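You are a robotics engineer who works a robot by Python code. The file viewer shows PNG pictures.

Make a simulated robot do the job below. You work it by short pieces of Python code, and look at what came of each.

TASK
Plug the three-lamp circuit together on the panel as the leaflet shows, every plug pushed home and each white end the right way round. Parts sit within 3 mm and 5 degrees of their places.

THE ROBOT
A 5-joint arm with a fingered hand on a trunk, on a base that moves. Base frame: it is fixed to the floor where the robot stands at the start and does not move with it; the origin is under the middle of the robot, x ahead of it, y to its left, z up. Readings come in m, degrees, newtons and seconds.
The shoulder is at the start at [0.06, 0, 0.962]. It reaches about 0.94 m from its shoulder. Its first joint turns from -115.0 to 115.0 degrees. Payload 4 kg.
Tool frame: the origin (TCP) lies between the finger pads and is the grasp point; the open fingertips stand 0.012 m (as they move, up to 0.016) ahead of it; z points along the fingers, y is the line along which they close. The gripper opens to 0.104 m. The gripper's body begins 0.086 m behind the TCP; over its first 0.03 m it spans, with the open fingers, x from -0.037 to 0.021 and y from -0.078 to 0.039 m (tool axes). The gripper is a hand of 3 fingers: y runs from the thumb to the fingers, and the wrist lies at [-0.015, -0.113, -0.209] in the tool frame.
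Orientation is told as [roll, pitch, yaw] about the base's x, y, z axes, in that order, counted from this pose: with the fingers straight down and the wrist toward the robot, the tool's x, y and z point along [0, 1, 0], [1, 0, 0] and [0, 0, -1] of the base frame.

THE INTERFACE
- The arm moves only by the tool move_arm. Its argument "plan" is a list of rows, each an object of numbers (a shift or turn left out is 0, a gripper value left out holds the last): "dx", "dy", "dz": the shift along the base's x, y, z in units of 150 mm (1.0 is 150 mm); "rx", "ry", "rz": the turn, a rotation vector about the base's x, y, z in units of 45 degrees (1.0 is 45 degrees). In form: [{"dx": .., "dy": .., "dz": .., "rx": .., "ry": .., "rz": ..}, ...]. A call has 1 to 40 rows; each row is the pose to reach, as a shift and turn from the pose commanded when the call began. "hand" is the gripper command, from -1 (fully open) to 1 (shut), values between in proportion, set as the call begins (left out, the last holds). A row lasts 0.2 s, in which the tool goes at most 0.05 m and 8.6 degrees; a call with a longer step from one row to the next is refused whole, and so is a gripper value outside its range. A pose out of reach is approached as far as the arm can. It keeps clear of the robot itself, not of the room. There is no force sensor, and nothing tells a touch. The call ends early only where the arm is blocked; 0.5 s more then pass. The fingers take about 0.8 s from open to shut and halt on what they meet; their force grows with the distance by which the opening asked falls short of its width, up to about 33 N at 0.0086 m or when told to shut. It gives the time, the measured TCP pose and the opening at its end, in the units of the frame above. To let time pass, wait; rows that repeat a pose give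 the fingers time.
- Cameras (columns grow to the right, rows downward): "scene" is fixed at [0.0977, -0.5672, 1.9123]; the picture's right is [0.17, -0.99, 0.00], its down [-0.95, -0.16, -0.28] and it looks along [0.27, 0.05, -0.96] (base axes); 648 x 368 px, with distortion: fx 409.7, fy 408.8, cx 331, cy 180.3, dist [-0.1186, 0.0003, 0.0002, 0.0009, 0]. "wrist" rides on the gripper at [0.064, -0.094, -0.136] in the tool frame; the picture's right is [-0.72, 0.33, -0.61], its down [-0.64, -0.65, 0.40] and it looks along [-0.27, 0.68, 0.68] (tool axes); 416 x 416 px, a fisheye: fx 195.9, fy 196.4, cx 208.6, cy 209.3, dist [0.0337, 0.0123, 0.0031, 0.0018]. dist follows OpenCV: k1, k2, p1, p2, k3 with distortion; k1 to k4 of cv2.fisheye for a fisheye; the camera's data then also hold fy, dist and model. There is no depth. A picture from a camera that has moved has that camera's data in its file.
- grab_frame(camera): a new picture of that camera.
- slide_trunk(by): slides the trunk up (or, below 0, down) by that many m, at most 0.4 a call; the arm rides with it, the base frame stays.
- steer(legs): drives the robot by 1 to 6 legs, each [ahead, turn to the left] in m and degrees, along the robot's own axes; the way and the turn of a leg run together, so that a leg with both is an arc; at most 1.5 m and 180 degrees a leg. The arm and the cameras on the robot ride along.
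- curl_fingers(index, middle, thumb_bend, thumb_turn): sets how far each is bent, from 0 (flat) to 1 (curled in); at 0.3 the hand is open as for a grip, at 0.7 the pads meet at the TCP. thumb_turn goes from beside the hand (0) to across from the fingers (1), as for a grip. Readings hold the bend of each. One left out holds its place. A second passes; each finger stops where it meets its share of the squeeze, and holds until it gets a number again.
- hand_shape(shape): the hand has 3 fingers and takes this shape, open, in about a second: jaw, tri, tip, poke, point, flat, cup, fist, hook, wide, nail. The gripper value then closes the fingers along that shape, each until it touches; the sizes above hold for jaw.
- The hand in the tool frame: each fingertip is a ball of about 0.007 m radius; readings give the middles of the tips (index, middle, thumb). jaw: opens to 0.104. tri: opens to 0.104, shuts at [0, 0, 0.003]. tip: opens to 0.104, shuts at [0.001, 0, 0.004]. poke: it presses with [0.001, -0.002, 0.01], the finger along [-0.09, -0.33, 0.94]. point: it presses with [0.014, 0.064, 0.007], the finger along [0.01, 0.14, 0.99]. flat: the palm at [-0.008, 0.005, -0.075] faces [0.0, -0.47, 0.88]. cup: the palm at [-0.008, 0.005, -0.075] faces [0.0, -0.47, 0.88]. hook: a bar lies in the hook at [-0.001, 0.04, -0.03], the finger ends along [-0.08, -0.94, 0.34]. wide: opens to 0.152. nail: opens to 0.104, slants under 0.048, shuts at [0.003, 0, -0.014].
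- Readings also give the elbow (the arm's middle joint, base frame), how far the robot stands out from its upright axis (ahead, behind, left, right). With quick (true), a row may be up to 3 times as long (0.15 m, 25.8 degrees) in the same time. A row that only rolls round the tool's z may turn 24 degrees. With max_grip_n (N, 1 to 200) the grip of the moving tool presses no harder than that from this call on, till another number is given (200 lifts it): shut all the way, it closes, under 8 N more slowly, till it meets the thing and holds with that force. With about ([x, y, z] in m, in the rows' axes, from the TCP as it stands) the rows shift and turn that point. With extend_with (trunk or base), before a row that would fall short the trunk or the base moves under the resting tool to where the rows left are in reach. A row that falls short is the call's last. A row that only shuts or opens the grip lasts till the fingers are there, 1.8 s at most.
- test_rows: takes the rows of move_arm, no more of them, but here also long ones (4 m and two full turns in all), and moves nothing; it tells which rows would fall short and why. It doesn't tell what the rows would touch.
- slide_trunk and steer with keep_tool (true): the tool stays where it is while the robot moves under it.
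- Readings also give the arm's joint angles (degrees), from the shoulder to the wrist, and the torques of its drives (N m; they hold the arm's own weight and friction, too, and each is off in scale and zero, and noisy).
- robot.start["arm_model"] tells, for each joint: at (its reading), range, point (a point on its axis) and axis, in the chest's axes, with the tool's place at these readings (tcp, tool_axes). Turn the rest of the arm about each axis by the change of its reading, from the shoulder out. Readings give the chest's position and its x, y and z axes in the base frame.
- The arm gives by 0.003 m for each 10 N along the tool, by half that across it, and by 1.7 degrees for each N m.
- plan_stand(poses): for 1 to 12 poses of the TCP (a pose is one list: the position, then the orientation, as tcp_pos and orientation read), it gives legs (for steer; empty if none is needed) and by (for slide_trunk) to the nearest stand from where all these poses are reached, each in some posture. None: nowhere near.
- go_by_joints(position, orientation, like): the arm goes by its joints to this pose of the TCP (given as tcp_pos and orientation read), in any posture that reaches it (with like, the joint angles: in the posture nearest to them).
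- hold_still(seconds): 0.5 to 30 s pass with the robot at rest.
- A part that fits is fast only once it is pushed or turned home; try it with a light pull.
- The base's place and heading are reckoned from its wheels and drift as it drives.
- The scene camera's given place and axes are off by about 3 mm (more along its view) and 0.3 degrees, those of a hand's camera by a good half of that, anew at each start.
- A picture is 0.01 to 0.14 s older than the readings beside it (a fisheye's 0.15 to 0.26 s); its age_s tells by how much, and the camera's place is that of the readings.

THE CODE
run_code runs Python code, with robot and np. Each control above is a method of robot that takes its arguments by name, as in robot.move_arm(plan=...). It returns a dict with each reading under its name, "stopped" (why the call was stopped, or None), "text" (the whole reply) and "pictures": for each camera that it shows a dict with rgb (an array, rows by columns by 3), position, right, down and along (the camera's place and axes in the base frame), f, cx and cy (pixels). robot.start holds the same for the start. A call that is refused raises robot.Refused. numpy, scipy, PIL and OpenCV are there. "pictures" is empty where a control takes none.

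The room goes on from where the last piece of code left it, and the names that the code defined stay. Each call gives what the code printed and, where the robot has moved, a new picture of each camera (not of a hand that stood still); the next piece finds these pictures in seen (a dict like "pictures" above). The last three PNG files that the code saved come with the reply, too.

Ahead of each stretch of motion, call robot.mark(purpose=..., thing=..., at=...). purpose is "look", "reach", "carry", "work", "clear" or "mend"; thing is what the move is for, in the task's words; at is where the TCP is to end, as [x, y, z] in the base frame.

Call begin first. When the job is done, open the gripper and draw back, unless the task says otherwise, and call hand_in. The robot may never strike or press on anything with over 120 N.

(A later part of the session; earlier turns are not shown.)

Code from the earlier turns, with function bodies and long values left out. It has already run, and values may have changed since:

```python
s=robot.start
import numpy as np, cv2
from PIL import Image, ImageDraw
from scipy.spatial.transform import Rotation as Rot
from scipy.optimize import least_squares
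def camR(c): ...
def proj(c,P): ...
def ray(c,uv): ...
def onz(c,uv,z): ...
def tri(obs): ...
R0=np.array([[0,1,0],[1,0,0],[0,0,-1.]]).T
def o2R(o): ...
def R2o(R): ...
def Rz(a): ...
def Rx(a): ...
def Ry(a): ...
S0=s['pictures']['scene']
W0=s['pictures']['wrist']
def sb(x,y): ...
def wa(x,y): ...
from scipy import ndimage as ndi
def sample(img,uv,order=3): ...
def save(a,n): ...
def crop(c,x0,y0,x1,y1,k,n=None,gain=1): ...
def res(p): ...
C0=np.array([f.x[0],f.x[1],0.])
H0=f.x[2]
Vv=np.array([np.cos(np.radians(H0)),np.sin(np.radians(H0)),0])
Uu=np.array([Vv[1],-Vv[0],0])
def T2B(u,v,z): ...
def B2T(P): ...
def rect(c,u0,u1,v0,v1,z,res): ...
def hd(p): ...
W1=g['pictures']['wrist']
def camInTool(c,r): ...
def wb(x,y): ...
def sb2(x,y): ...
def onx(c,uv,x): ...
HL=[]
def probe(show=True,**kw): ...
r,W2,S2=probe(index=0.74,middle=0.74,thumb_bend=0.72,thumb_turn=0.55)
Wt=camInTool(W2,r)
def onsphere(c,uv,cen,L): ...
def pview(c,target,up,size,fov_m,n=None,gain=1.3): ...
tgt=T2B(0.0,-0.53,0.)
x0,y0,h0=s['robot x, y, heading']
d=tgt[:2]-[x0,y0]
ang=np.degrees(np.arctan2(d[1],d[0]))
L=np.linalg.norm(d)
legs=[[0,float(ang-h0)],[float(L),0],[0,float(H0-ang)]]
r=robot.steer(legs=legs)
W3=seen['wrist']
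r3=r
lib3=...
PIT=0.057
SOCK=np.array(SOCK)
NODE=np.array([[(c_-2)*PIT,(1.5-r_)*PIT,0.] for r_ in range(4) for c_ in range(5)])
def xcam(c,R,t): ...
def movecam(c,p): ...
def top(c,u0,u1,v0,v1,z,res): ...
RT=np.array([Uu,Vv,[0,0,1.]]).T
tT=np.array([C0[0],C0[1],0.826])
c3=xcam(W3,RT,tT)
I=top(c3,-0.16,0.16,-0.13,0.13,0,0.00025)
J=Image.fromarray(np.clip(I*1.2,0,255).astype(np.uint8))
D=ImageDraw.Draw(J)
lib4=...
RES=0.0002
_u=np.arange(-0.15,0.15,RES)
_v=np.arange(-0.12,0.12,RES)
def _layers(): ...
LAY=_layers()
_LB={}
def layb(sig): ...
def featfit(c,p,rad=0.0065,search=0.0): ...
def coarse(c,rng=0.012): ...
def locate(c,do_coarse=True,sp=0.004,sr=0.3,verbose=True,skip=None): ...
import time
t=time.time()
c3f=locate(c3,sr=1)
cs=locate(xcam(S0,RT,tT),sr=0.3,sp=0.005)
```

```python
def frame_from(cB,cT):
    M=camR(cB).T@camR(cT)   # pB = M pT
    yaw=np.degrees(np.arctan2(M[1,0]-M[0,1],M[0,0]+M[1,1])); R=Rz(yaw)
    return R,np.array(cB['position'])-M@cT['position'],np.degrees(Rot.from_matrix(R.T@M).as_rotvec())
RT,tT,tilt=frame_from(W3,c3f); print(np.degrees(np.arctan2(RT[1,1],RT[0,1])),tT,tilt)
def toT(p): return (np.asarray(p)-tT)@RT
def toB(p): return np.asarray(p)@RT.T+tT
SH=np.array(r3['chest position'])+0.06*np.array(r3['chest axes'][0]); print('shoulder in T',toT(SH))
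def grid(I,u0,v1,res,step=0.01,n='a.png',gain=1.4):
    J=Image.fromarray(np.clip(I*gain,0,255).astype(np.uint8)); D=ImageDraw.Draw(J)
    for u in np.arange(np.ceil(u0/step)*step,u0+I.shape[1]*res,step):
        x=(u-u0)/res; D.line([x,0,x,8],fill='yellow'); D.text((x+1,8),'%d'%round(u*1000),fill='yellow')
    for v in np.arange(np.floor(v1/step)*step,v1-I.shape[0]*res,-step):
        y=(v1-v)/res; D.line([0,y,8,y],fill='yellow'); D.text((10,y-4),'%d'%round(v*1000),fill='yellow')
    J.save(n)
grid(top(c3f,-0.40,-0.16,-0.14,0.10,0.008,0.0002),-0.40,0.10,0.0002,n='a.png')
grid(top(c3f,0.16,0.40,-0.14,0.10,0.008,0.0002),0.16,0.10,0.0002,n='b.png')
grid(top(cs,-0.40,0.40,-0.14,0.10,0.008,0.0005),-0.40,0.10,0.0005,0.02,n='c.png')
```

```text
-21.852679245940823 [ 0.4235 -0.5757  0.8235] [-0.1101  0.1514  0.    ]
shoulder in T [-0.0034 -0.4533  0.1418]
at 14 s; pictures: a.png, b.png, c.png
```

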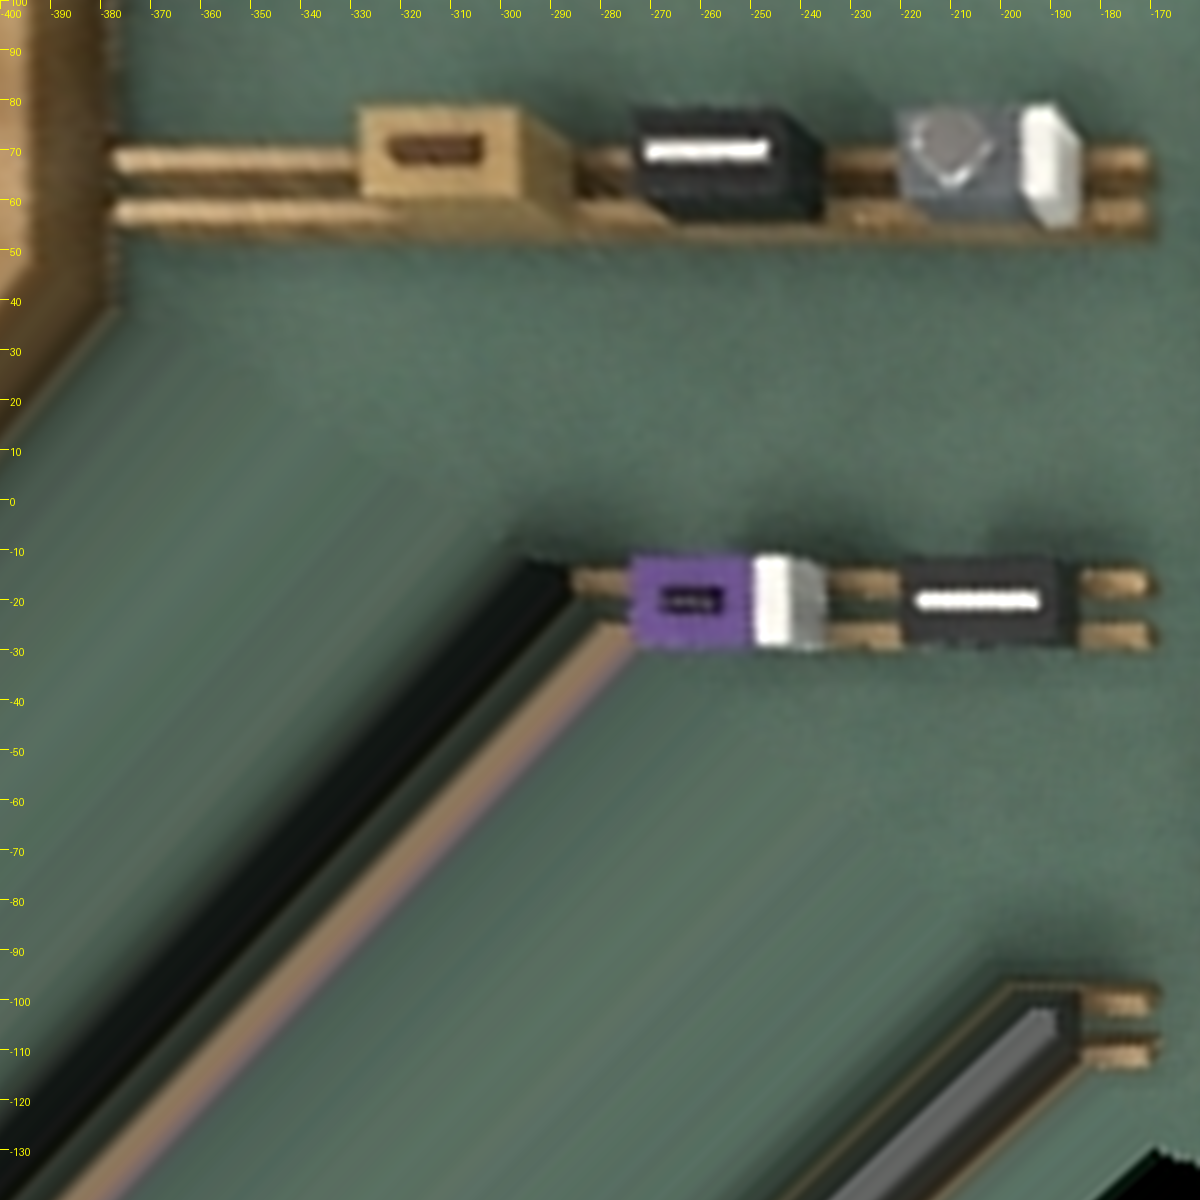

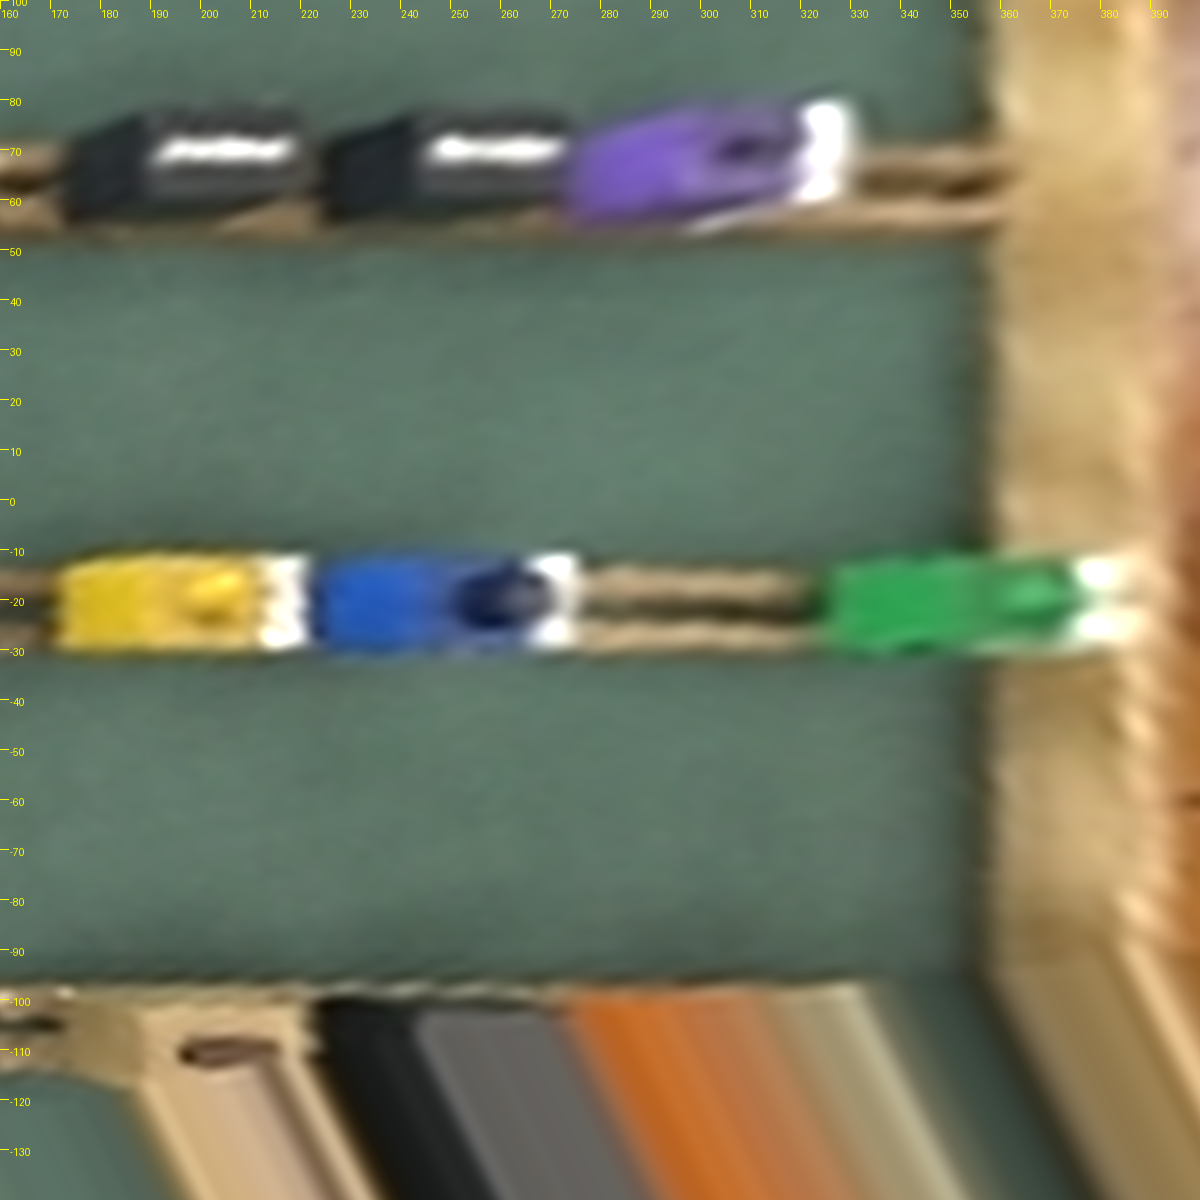

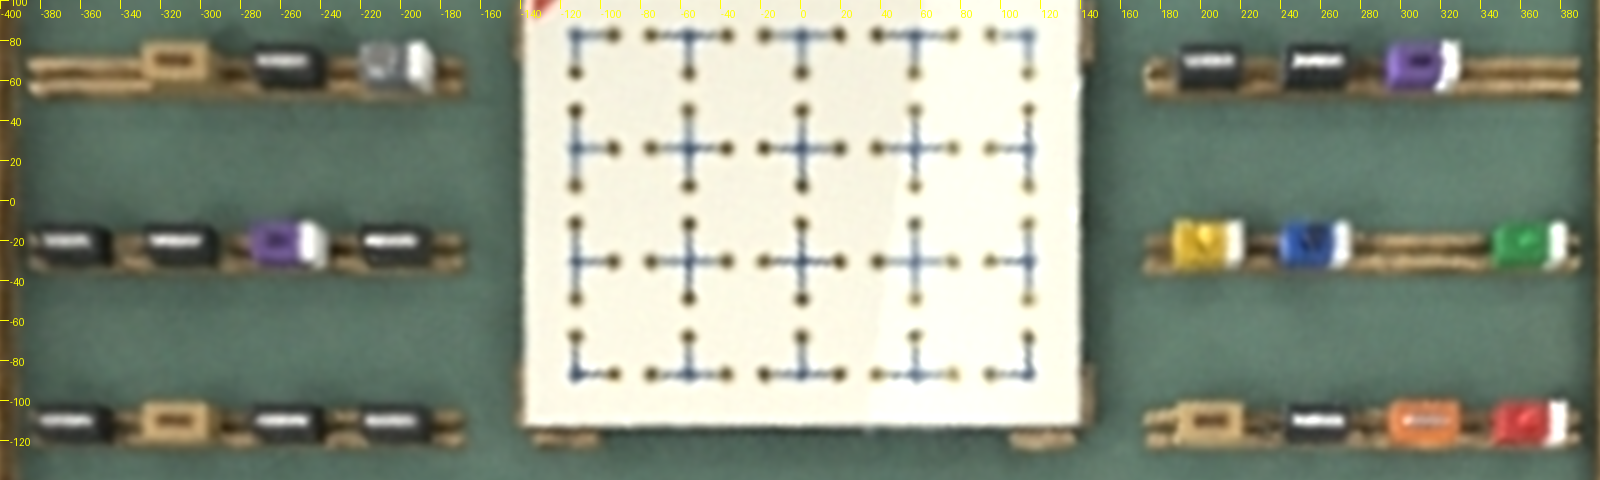

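```python
lib5=r'''
_c,_s=np.cos(np.radians(37.0)),np.sin(np.radians(37.0))
G2TOOL=np.array([[1,0,0],[0,_c,_s],[0,-_s,_c]])   # p_tool = G2TOOL @ p_G
G0=np.diag([-1.,1,-1])
def GR(psi): return Rz(psi)@G0                      # G axes in T
def toolB(gT,psi,gp):
    """tool pose in base frame so that hand point gp (G frame) lies at gT (T frame)"""
    return toB(np.asarray(gT,float)-GR(psi)@gp), RT@GR(psi)@G2TOOL.T
WT=np.array([-0.015,-0.113,-0.209])
def pose5(p,dl,rho):
    ph=np.degrees(np.arctan2(*(p-SH)[1::-1]))
    for _ in range(12):
        R=Rz(ph)@Ry(-dl)@Rz(rho)@Ry(37)@R0; w=p+R@WT; ph=np.degrees(np.arctan2(*(w-SH)[1::-1]))
    return R
def rho_of(p,R):
    w=p+R@WT; ph=np.degrees(np.arctan2(*(w-SH)[1::-1])); M=Rz(-ph)@R@R0.T@Ry(-37)
    dl=np.degrees(np.arctan2(-M[0,2],M[2,2])); N=Ry(dl)@M
    return dl,np.degrees(np.arctan2(N[1,0],N[0,0])),np.linalg.norm(w-SH)
def rows_of(poses):
    out=[]
    for p,R in poses:
        d=(p-CMD['p'])/0.15; v=np.degrees(Rot.from_matrix(R@CMD['R'].T).as_rotvec())/45
        out.append(dict(dx=float(d[0]),dy=float(d[1]),dz=float(d[2]),rx=float(v[0]),ry=float(v[1]),rz=float(v[2])))
    return out
def timed(fn,vmax=0.04,wmax=8.2,acc=0.012,vend=None,N=400):
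    """fn(s)->(p,R); rows under speed and acceleration limits"""
    S=np.linspace(0,1,N); P=[fn(s) for s in S]
    ds=np.array([max(np.linalg.norm(P[i+1][0]-P[i][0]),np.degrees(Rot.from_matrix(P[i+1][1]@P[i][1].T).magnitude())*vmax/wmax,1e-7) for i in range(N-1)])
    Ls=np.r_[0,np.cumsum(ds)]; m=(Ls[1:]+Ls[:-1])/2
    v=np.minimum(vmax,np.minimum(np.sqrt(2*acc*m),np.sqrt(2*acc*(Ls[-1]-m))))
    if vend is not None: v=np.minimum(v,vend(Ls[-1]-m,m))
    T=np.r_[0,np.cumsum(ds/v)]; n=max(1,int(np.ceil(T[-1])))
    return [fn(np.interp(T[-1]*k/n,T,S)) for k in range(1,n+1)]
LOG=[]
def send(poses,**kw):
    r=robot.move_arm(plan=rows_of(poses),**kw)
    if r['stopped']: print('STOPPED',r['stopped']); print(r['text'])
    CMD['p'],CMD['R']=poses[-1]
    e=(np.array(r['tcp_pos'])-CMD['p'])@RT*1e3; er=np.degrees(Rot.from_matrix(o2R(r['orientation'])@CMD['R'].T).as_rotvec())@RT
    print('t %.1f rows %d read-cmd mm'%(r['clock'],len(poses)),np.round(e,1),'deg',np.round(er,2),'j',r['joint angles'])
    LOG.append((CMD['p'].copy(),CMD['R'].copy(),{k:v for k,v in r.items() if k!='pictures'}))
    return r
def sm(x): x=np.clip(x,0,1); return x*x*(3-2*x)
def mark(purpose,thing,p): robot.mark(purpose=purpose,thing=thing,at=[round(float(v),4) for v in p])
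'''
open('lib5.py','w').write(lib5); exec(lib5)
CMD=dict(p=np.array(r3['tcp_pos']),R=o2R(r3['orientation']))
print(rho_of(CMD['p'],CMD['R']))
dl0,rho0,_=rho_of(CMD['p'],CMD['R']); print(R2o(pose5(CMD['p'],dl0,rho0)))
GP=np.array([0.001,-0.002,-0.009])
pe,Re=toolB([0.258,-0.110,0.008+0.05],0,GP); dl1,rho1,reach=rho_of(pe,Re); print(pe,R2o(Re),dl1,rho1,reach)
p0=CMD['p'].copy()
def fn(s):
    p=p0+(pe-p0)*s; p[2]=p0[2]+(pe[2]-p0[2])*s**1.5
    return p,pose5(p,dl0+(dl1-dl0)*s,rho0+(rho1-rho0)*s)
ps=timed(fn); print(len(ps)); print(robot.test_rows(plan=rows_of(ps))['text'])
for nm,g,psi in [('diodeR',(0.312,0.07,0.06),0),('green',(0.366,-0.02,0.06),0),('resL',(-0.312,0.07,0.06),0),('diodeL',(-0.258,-0.02,0.06),180),('r3',(0.0285,-0.0855,0.012),0),('v',(0,-0.057,0.012),90)]:
    print(nm,rho_of(*toolB(g,psi,GP)))
```

```text
(np.float64(36.90266656807148), np.float64(-1.0221622840940565), np.float64(0.4702754001677701))
[  0.6137   0.1017 -19.4808]
[ 0.2268 -0.7759  0.8725] [  0.      37.     -21.8527] -1.0369312938576196e-15 36.071084850321256 0.49207887967869957
13
every row is in reach
fingertips at the last pose, as now bent (base frame): [[0.268, -0.793, 0.839], [0.247, -0.794, 0.916], [0.182, -0.758, 0.91]]
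diodeR (np.float64(-2.4422590445491184e-15), np.float64(30.579723271778104), np.float64(0.6671367519018951))
green (np.float64(2.930929510771289e-15), np.float64(39.30331789277004), np.float64(0.6252476800105582))
resL (np.float64(-3.4720556509890663e-16), np.float64(-27.55542134781805), np.float64(0.6487548269017837))
diodeL (np.float64(-8.309250422860354e-16), np.float64(145.63337230844277), np.float64(0.5006028026658205))
r3 (np.float64(-7.683013607947451e-16), np.float64(6.737840600617716), np.float64(0.41927633235417683))
v (np.float64(-3.885409355515319e-16), np.float64(85.26437911736127), np.float64(0.42469012361961245))
at 14 s; pictures: scene, wrist
```

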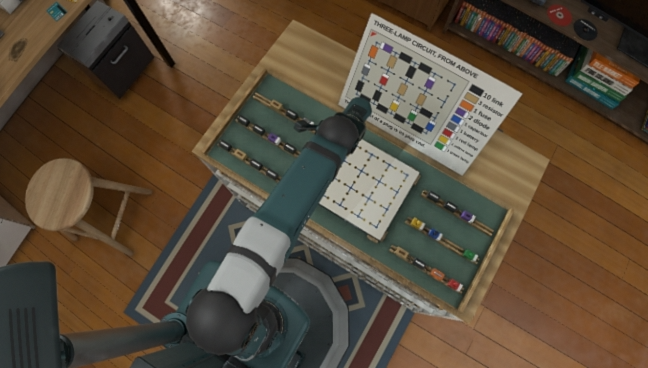

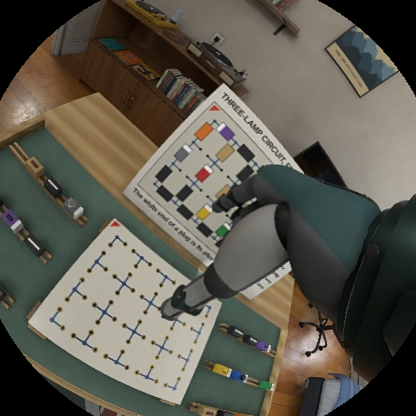

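```python
mark("reach","link for the bottom row",pe)
r=send(ps,hand=0.97); print(r['bend'],r['grip_width'],hd(r['fingertips'])*1000)
Wn=r['pictures']['wrist']; rn=r
r,W4,S4=probe(thumb_bend=0.52); r4=r
crop(W4,140,170,290,320,7,'a.png',1.8)
crop(Wn,140,170,290,320,7,'b.png',1.8)
c4=locate(xcam(W4,RT,tT))
```

```text
t 17.1 rows 13 read-cmd mm [-1.3  0.5  3.4] deg [ 0.2  -0.16 -0.03] j [38.2, 20.2, 0.0, 102.4, 0.0, 57.1, -36.2]
[0.74, 0.93, 0.5, 1.0] 0.0111 [[  3.2     15.031   -4.8259]
 [ -9.2     24.4114 -40.2047]
 [  3.1     -3.6733 -20.5484]]
Traceback (most recent call last):
  File "code16", line 4, in <module>
    Wn=r['pictures']['wrist']; rn=r
       ~~~~~~~~~~~~~^^^^^^^^^
KeyError: 'wrist'
at 17 s; pictures: scene, wrist
```

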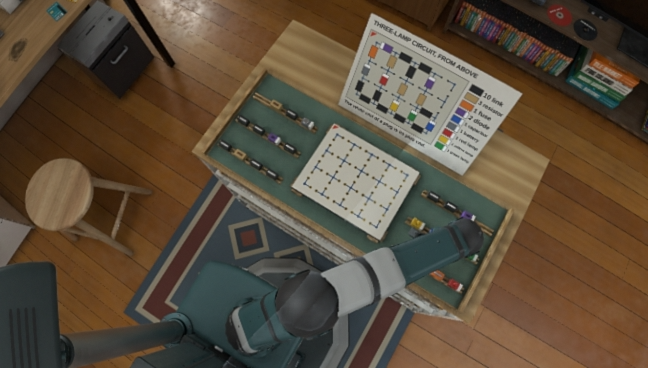

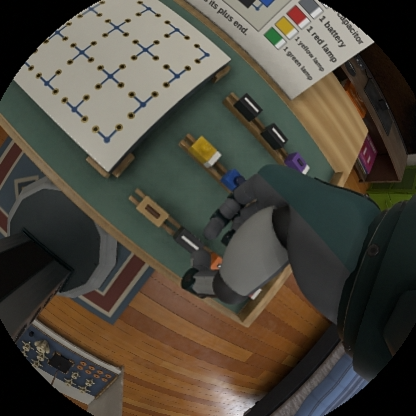

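```python
Wn=seen['wrist']; rn=r
crop(Wn,160,200,260,300,11,'a.png',2.2)
print((proj(Wt,r['fingertips'])-[160,200]+.5)*11)
c4=locate(xcam(Wn,RT,tT))
print(r['text'])
```

```text
[[568.1762 376.8021]
 [951.6603 476.3049]
 [471.6502 620.0794]]
locate n 55 med px 0.07 dpos mm [-1.   2.4 -0.4] drot [-0.07  0.08  0.47] sd [0.17 0.21 0.22]
clock: 17.1
tcp_pos: [0.2278, -0.7749, 0.8759]
orientation: [-0.2, 36.8, -22.0]
grip_width: 0.0111
shape: nail
bend: [0.74, 0.93, 0.5, 1.0]
fingertips: [[0.0032, 0.0091, -0.0129], [-0.0092, -0.0047, -0.0468], [0.0031, -0.0153, -0.0142]]
joint angles: [38.2, 20.2, 0.0, 102.4, 0.0, 57.1, -36.2]
joint torques: [-0.1, -15.84, -0.26, -5.71, -0.05, -0.07, 0.04]
elbow: [0.0839, -0.5296, 1.2648]
joints allow a turn about the tool's z of: [0.0, 0.0]
trunk travel left (down, up): [-0.475, 0.515]
robot x, y, heading: [-0.0527, -0.3818, -19.6]
stands out: [0.488, 0.286, 0.326, 0.347]
chest position: [-0.0524, -0.3836, 0.9653]
chest axes: [[0.9406, -0.3395, -0.0001], [0.3395, 0.9406, 0.0], [0.0001, -0.0001, 1.0]]
at 17 s; pictures: a.png
```

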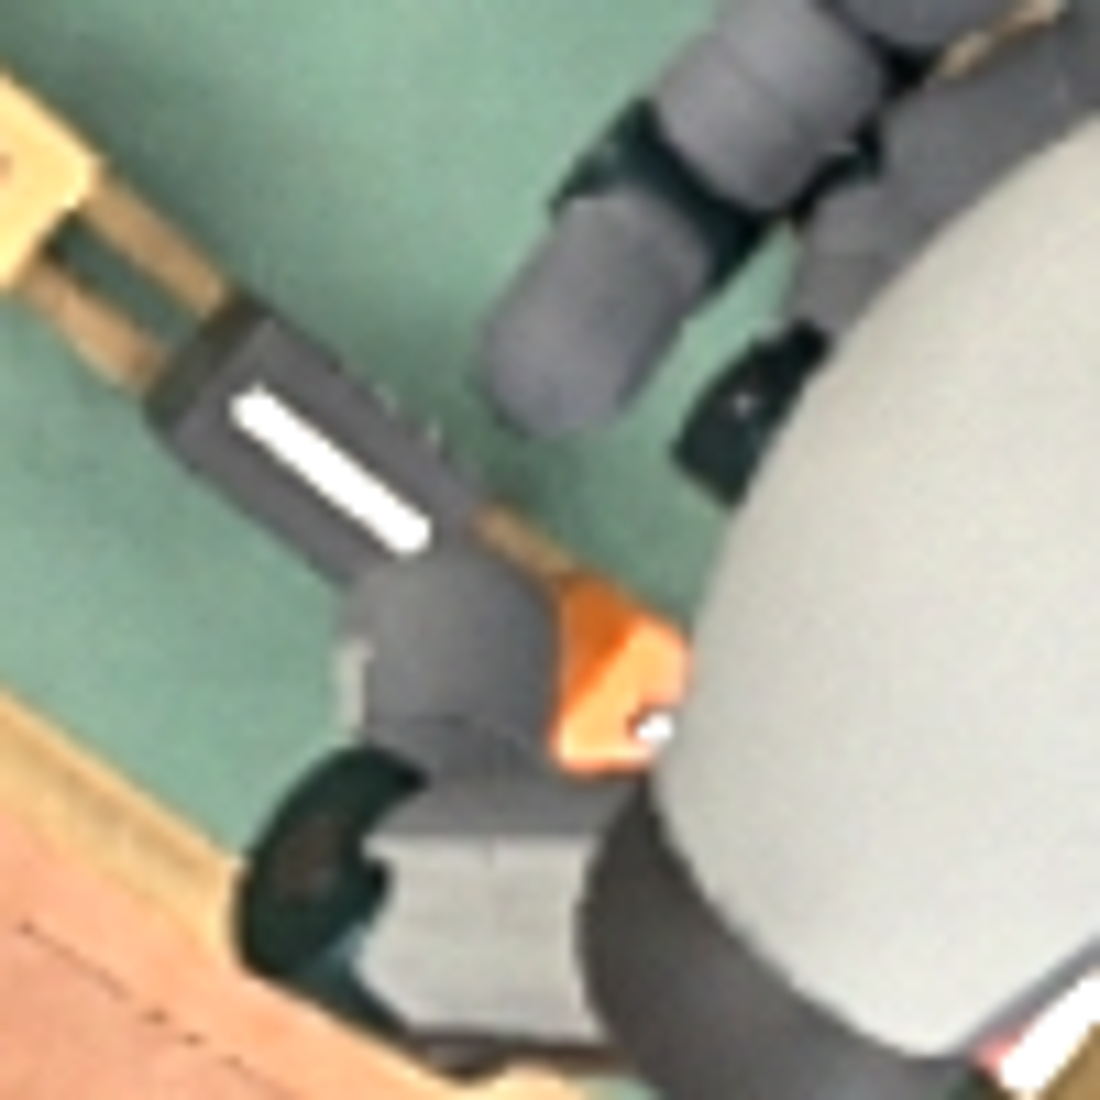

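```python
r,W4,S4=probe(thumb_bend=0.53); r4=r
crop(W4,150,200,260,310,10,'a.png',2.0)
print((proj(Wt,r['fingertips'])-[150,200]+.5)*10)
c4b=locate(xcam(W4,RT,tT))
print(c4['position'],c4b['position'])
grid(top(c4b,0.16,0.34,-0.16,0.0,0.008,0.00015),0.16,0.0,0.00015,n='b.png')
```

```text
{'thumb_bend': 0.53} [0.76, 0.93, 0.44, 1.0] 0.0224 None
[[  4.3     11.4417  -9.534 ]
 [ -9.2     24.4114 -40.2047]
 [ -7.1    -24.0272 -14.4746]]
[[597.3439 378.1861]
 [965.1457 433.0045]
 [446.2506 795.893 ]]
locate n 55 med px 0.07 dpos mm [-0.9  2.5 -0.7] drot [-0.09  0.07  0.51] sd [0.18 0.21 0.22]
[ 0.1918 -0.0995  0.2171] [ 0.1916 -0.0995  0.217 ]
at 18 s; pictures: scene, wrist, a.png, b.png
```

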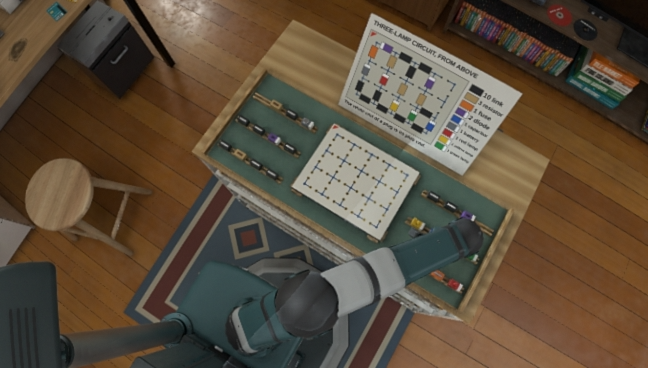

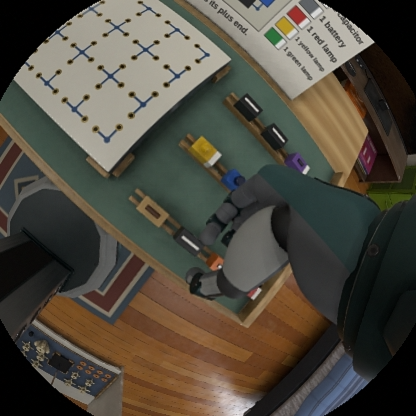

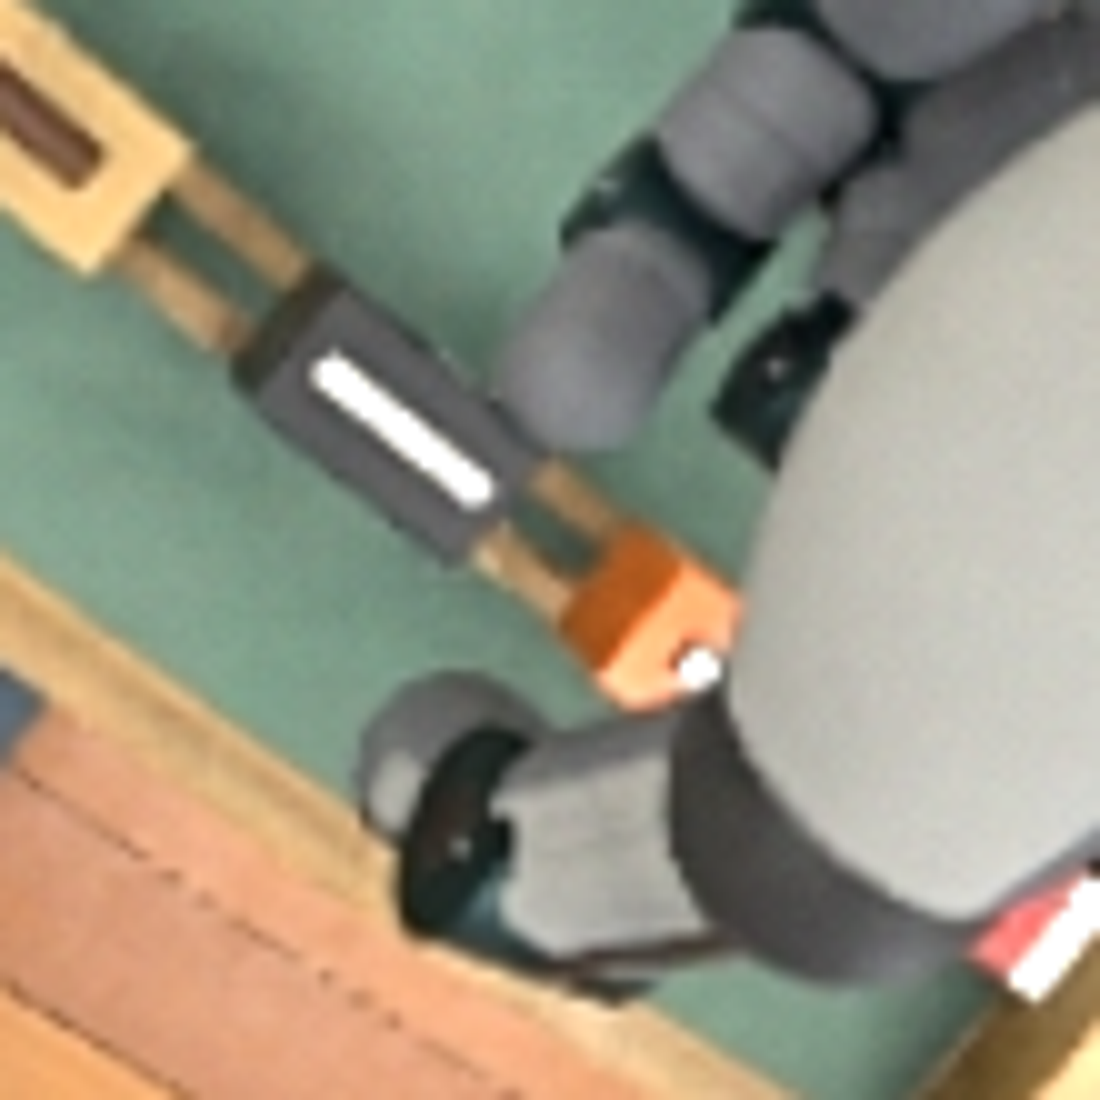

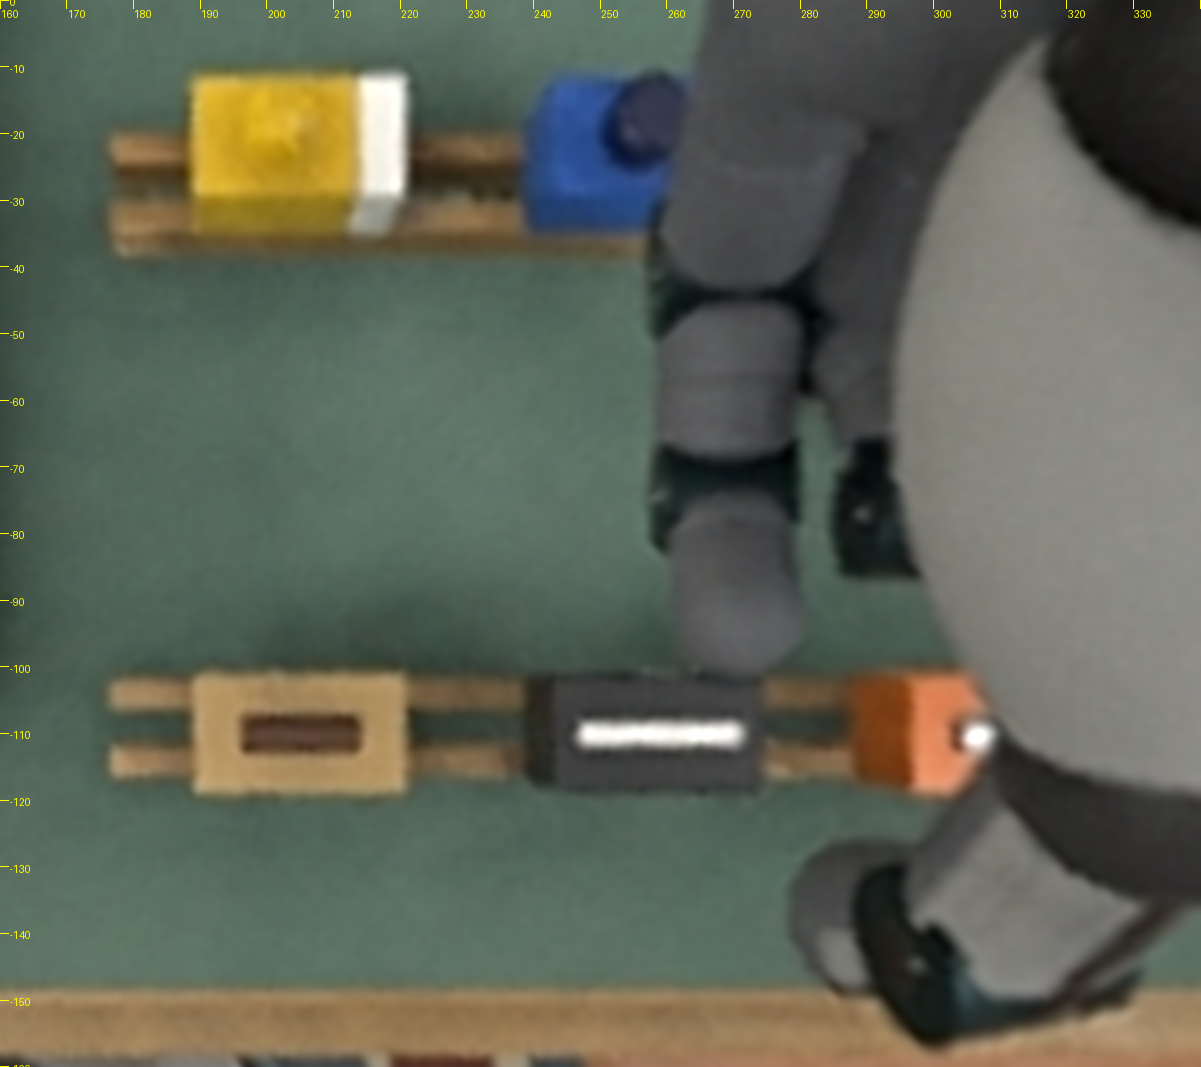

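```python
r,W5,S5=probe(thumb_bend=0.50,thumb_turn=0.94); r5=r
def camG_from(c,r):
    t=camInTool(c,r); return xcam(t,G2TOOL,np.zeros(3))
for c_,r_ in [(W1,HL[0][1]),(W2,HL[1][1]),(W4,r4),(W5,r5),(W3,r3),(Wn,rn)]:
    g=camG_from(c_,r_); print(g['position']*1e3,g['along'],g['right'])
CG=camG_from(W5,r5)
def viewG(rgb,d,half=0.04,res=0.0001,cen=(0.004,-0.004),n=None,gain=2.0,cam=None):
    c=dict(cam or CG); xx,hh=np.meshgrid(cen[0]+np.arange(half,-half,-res),cen[1]+np.arange(half,-half,-res))
    I=sample(rgb,proj(c,np.stack([xx,hh,xx*0+d],-1)))
    J=Image.fromarray(np.clip(255*(np.clip(I*gain,0,255)/255)**0.9,0,255).astype(np.uint8)); D=ImageDraw.Draw(J)
    for k in range(-60,61,5):
        a=(half+cen[0]-k/1e3)/res; D.line([a,0,a,8],fill='red'); D.text((a+1,8),str(k),fill='red')
        a=(half+cen[1]-k/1e3)/res; D.line([0,a,8,a],fill='red'); D.text((10,a-4),str(k),fill='red')
    if n: J.save(n)
    return J
viewG(W5['rgb'],-0.011,n='a.png',res=0.00007)
viewG(Wn['rgb'],-0.011,n='b.png',res=0.0001)
```

```text
{'thumb_bend': 0.5, 'thumb_turn': 0.94} [0.76, 0.93, 0.42, 0.99] 0.0274 None
[[  4.3     11.4417  -9.534 ]
 [ -9.2     24.4114 -40.2047]
 [  7.     -29.7774 -18.8077]]
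[  63.5382    6.9306 -164.5166] [-0.2658  0.1356  0.9544] [-0.7208  0.6295 -0.2902]
[  63.438     6.7905 -164.4978] [-0.2658  0.1361  0.9544] [-0.7208  0.6293 -0.2905]
[  64.2256    6.4344 -165.7397] [-0.2684  0.1371  0.9535] [-0.7198  0.6292 -0.2931]
[  64.2256    6.4344 -165.7397] [-0.2684  0.1371  0.9535] [-0.7199  0.6292 -0.2931]
[  63.8913    7.6097 -164.7883] [-0.2677  0.1393  0.9534] [-0.7183  0.6306 -0.2938]
[  64.4647    6.0769 -165.3606] [-0.2692  0.1385  0.9531] [-0.719   0.6296 -0.2945]
at 19 s; pictures: scene, wrist, a.png, b.png
```

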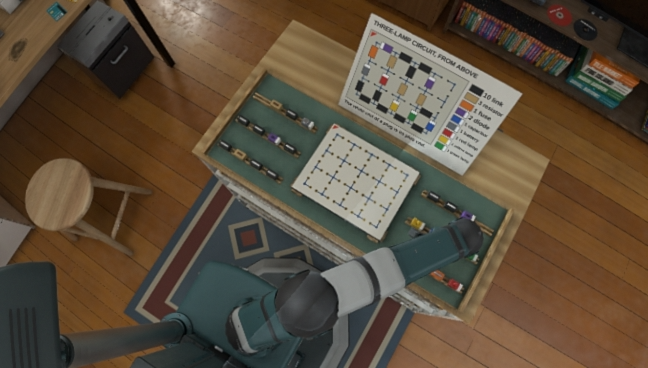

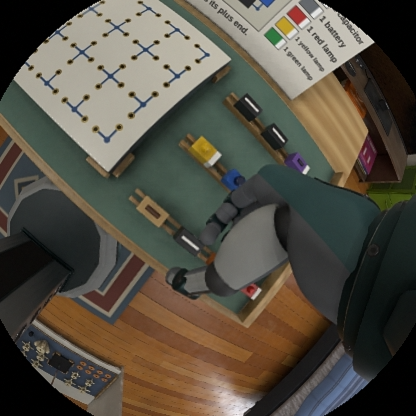

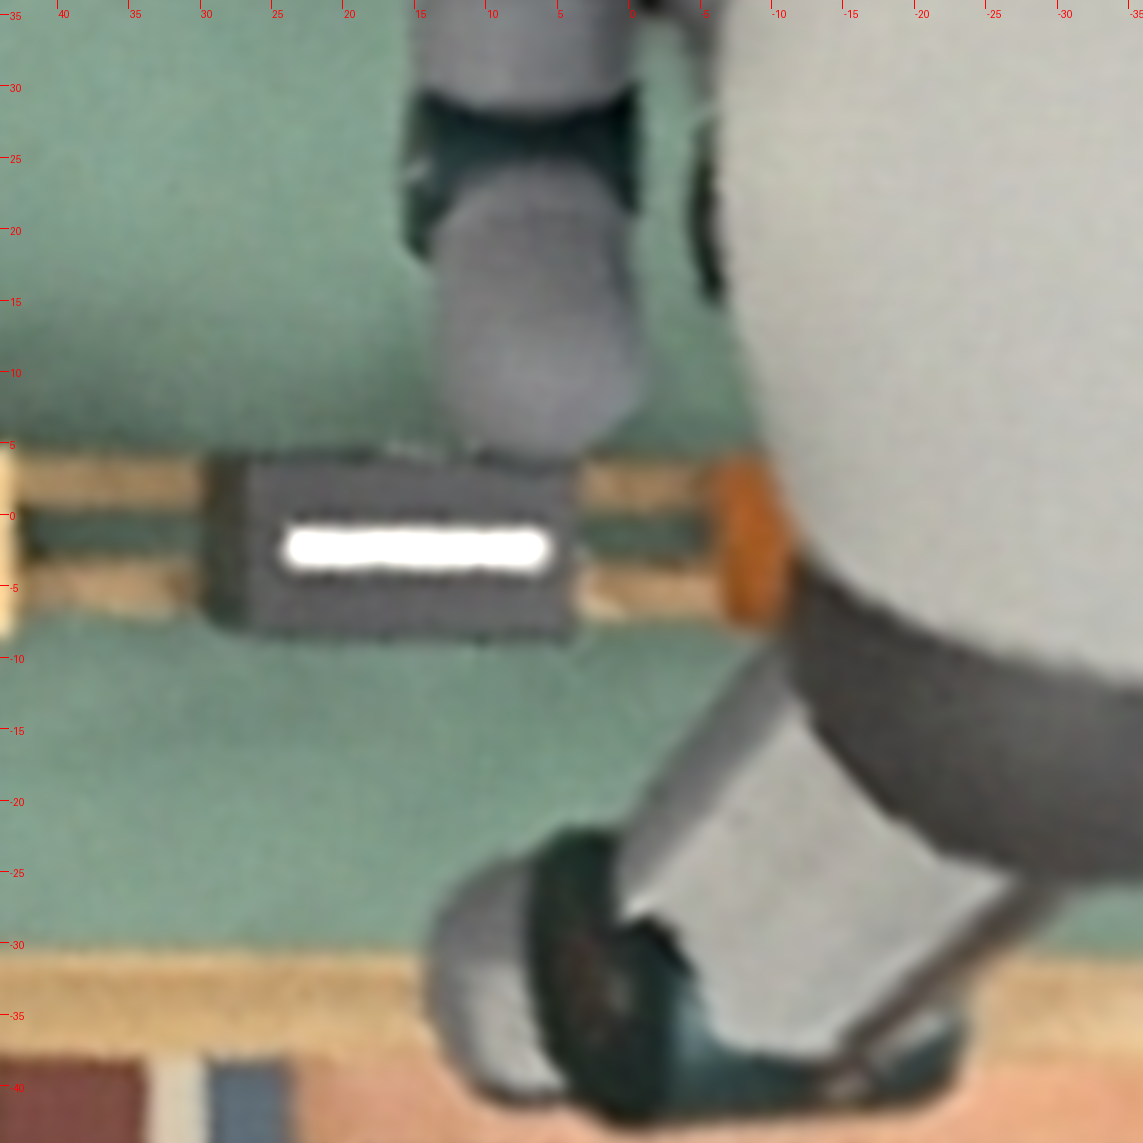

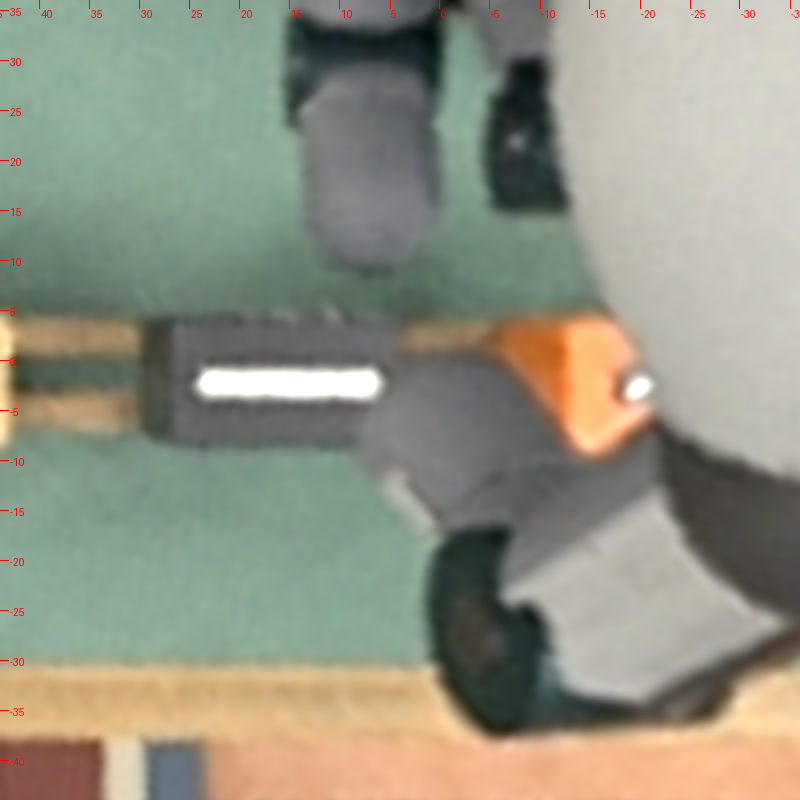

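```python
lib6=r'''
def handpose(cT):
    """G frame in T from a located camera: pT = R pG + t"""
    R=camR(cT).T@camR(CG); return R,cT['position']-R@CG['position']
def cmdG():
    return RT.T@CMD['R']@G2TOOL, toT(CMD['p'])
def yaw_of(R):
    M=R@G0.T; return np.degrees(np.arctan2(M[1,0]-M[0,1],M[0,0]+M[1,1]))
def wrap(a): return (a+180)%360-180
def look(prior=None,**kw):
    W=robot.grab_frame(camera='wrist')['pictures']['wrist']
    R,t=cmdG()
    if prior is not None: t=t+prior
    c=xcam(dict(CG,rgb=W['rgb']),R.T,-R.T@t)
    cT=locate(c,**kw)
    return W,c,cT
def herr(cT,gp):
    R,t=handpose(cT); Rc,tc=cmdG()
    return (R@gp+t)-(Rc@gp+tc), np.degrees(Rot.from_matrix(R@Rc.T).as_rotvec())
def line_path(pts,psis,gp,r=0.012):
    """polyline with rounded corners for hand point gp; psi blended along given fractions"""
    pts=[np.array(p,float) for p in pts]; Q=[pts[0]]
    for i in range(1,len(pts)-1):
        a,b,c=pts[i-1:i+2]; ri=r[i-1] if np.ndim(r) else r
        l1=min(ri,np.linalg.norm(a-b)*(.5 if i>1 else .9)); l2=min(ri,np.linalg.norm(c-b)*(.5 if i<len(pts)-2 else .9))
        A=b+(a-b)/np.linalg.norm(a-b)*l1; C=b+(c-b)/np.linalg.norm(c-b)*l2
        for t in np.linspace(0,1,15): Q.append((1-t)**2*A+2*t*(1-t)*b+t*t*C)
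    Q.append(pts[-1]); Q=np.array(Q); L=np.r_[0,np.cumsum(np.linalg.norm(np.diff(Q,axis=0),axis=1)+1e-9)]
    return Q,L
def curG(gp):
    R,t=cmdG(); return R@gp+t, yaw_of(R)
def go(pts,psi,gp,r=0.012,turn=(0,0),vmax=0.04,acc=0.012,vend=None,dry=False,**kw):
    p0,ps0=curG(gp); ps0=PSI[0]
    Q,L=line_path([p0]+list(pts),None,gp,r)
    a,b=turn[0],max(L[-1]-turn[1],turn[0]+1e-6)
    def fn(s):
        l=s*L[-1]; p=np.array([np.interp(l,L,Q[:,k]) for k in range(3)])
        x=np.clip((l-a)/(b-a),0,1); x=0.5*x+0.5*sm(x)
        return toolB(p,ps0+(psi-ps0)*x,gp)
    ps=timed(fn,vmax=vmax,acc=acc,vend=vend)
    if dry: return ps
    rr=send(ps,**kw); PSI[0]=psi
    return rr
'''
open('lib6.py','w').write(lib6); exec(lib6)
PSI=[0.0]
CG={k:v for k,v in CG.items() if k!='rgb'}
GP=np.array([0.0056,-0.0053,-0.0165])
W,c,c5=look(); e,er=herr(c5,GP); print(e*1e3,er)
plug=np.array([0.259,-0.1101,0.008]); t=plug-e
mark("reach","link for the bottom row",toolB(t,0,GP)[0])
r=go([t+[0,0.0035,0.02],t+[0,0.0035,0.0],t+[0,0.001,0]],-er[2],GP,r=[0.01,0.002],vend=lambda rem,m:0.002+0.5*rem,max_grip_n=12)
print(hd(r['fingertips'])*1e3)
W6,c,c6=look(); e,er=herr(c6,GP); print(e*1e3,er); R,t_=handpose(c6); print('GP in T',(R@GP+t_)*1e3)
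viewG(W6['rgb'],-0.0165,n='a.png',res=0.00007)
```

```text
locate n 55 med px 0.07 dpos mm [-3.2  2.1  2.2] drot [ 0.19 -0.16  0.55] sd [0.18 0.22 0.22]
[-2.6358  3.1316  2.3535] [ 0.1946 -0.1647  0.5476]
t 21.1 rows 7 read-cmd mm [-0.3 -1.5  4.5] deg [ 0.3  -0.16  0.12] j [39.0, 26.0, 0.0, 104.5, 0.0, 49.3, -36.5]
[[  4.3     11.4417  -9.534 ]
 [ -9.2     24.4114 -40.2047]
 [ 10.1    -32.392  -21.1536]]
locate n 26 med px 0.06 dpos mm [-3.2  2.2  3. ] drot [ 0.12 -0.11  0.57] sd [0.24 0.22 0.27]
[-2.7855  3.1403  3.0856] [ 0.1183 -0.1082  0.571 ]
GP in T [ 258.8502 -109.0914    8.7322]
at 21 s; pictures: scene, wrist, a.png
```

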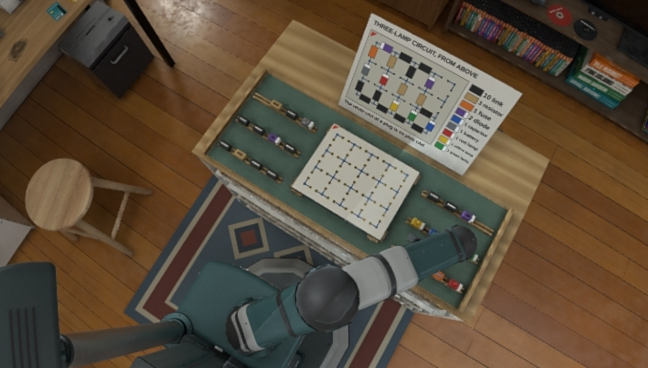

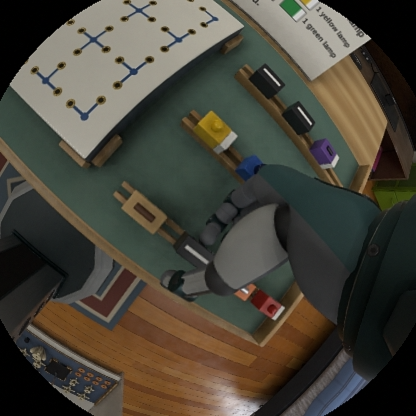

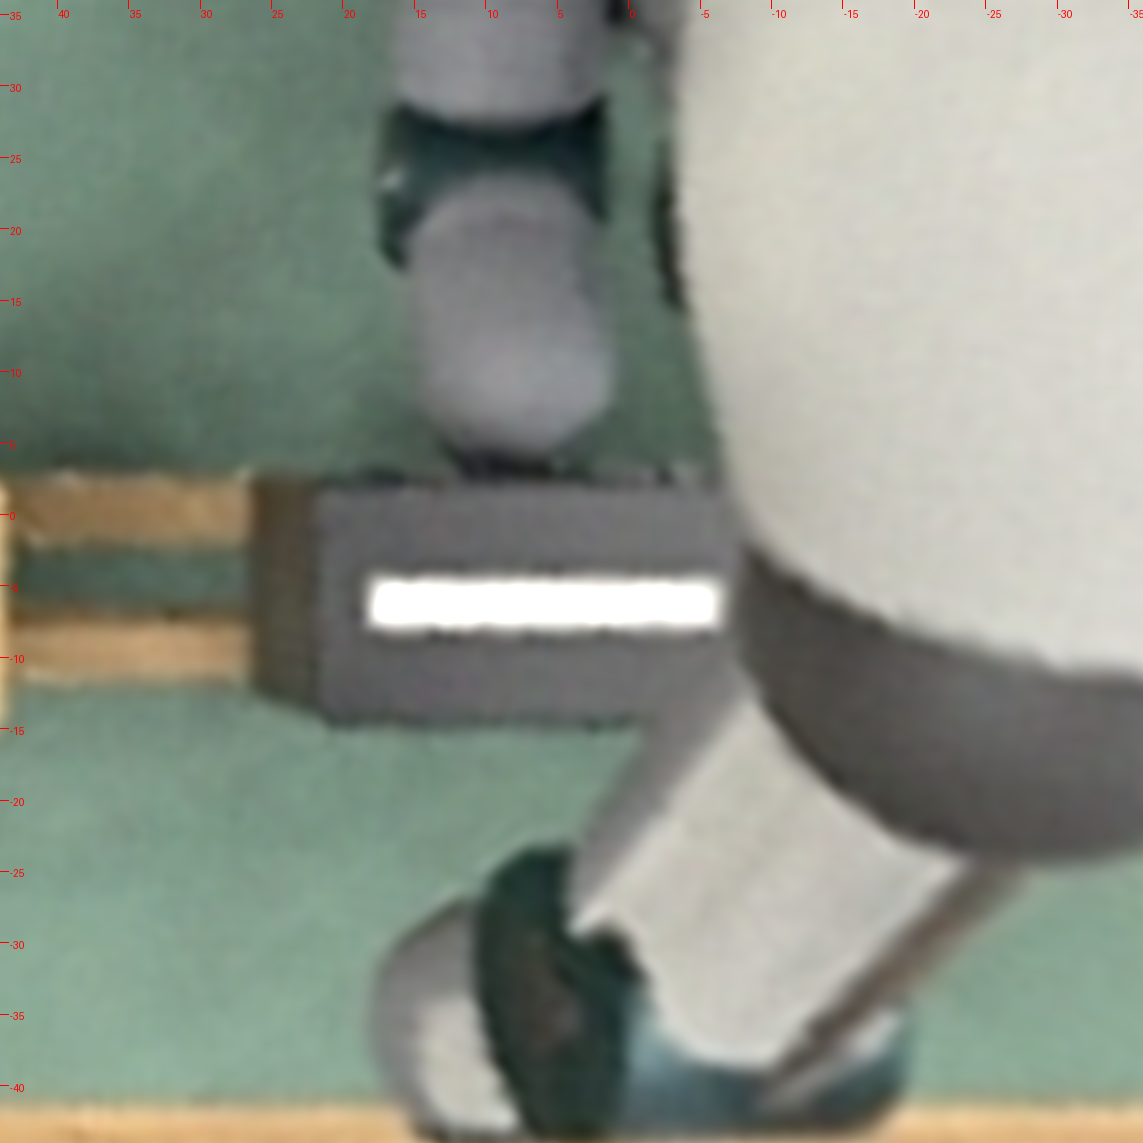

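```python
r=robot.curl_fingers(thumb_bend=0.54,thumb_turn=1.0); print(r['bend'],r['grip_width'],hd(r['fingertips'])*1e3,r['clock'])
r=robot.curl_fingers(thumb_bend=0.63); print(r['bend'],r['grip_width'],hd(r['fingertips'])*1e3,r['clock'])
W7,c,c7=look(); e,er=herr(c7,GP); print(e*1e3,er)
viewG(W7['rgb'],-0.0165,n='a.png',res=0.00007)
print(r['text'])
```

```text
[0.76, 0.93, 0.44, 1.0] 0.0246 [[  4.3     11.4417  -9.534 ]
 [ -9.2     24.4114 -40.2047]
 [ -0.6    -27.4242 -15.7823]] 22.4
[0.76, 0.93, 0.63, 1.0] 0.0176 [[  5.      13.1374  -7.6302]
 [ -9.2     24.4114 -40.2047]
 [  0.7    -20.4772 -10.0465]] 23.4
locate n 27 med px 0.08 dpos mm [-3.4  1.1  4. ] drot [ 0.17 -0.1   0.54] sd [0.23 0.24 0.26]
[-3.0669  2.1271  4.0621] [ 0.1743 -0.0959  0.5442]
clock: 23.4
tcp_pos: [0.2241, -0.783, 0.8184]
orientation: [-0.2, 36.8, -22.5]
grip_width: 0.0176
shape: fingers
bend: [0.76, 0.93, 0.63, 1.0]
fingertips: [[0.005, 0.0059, -0.014], [-0.0092, -0.0047, -0.0468], [0.0007, -0.0224, 0.0043]]
joint angles: [39.0, 25.9, 0.0, 104.4, 0.0, 49.4, -36.5]
joint torques: [-0.52, -14.72, -0.21, -5.24, -0.04, -0.46, 0.06]
elbow: [0.0988, -0.5554, 1.2496]
trunk travel left (down, up): [-0.475, 0.515]
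robot x, y, heading: [-0.0527, -0.3818, -19.7]
stands out: [0.489, 0.286, 0.326, 0.357]
chest position: [-0.0527, -0.3833, 0.9654]
chest axes: [[0.9406, -0.3396, 0.0004], [0.3396, 0.9406, -0.0002], [-0.0003, 0.0003, 1.0]]
at 23 s; pictures: scene, wrist, a.png
```

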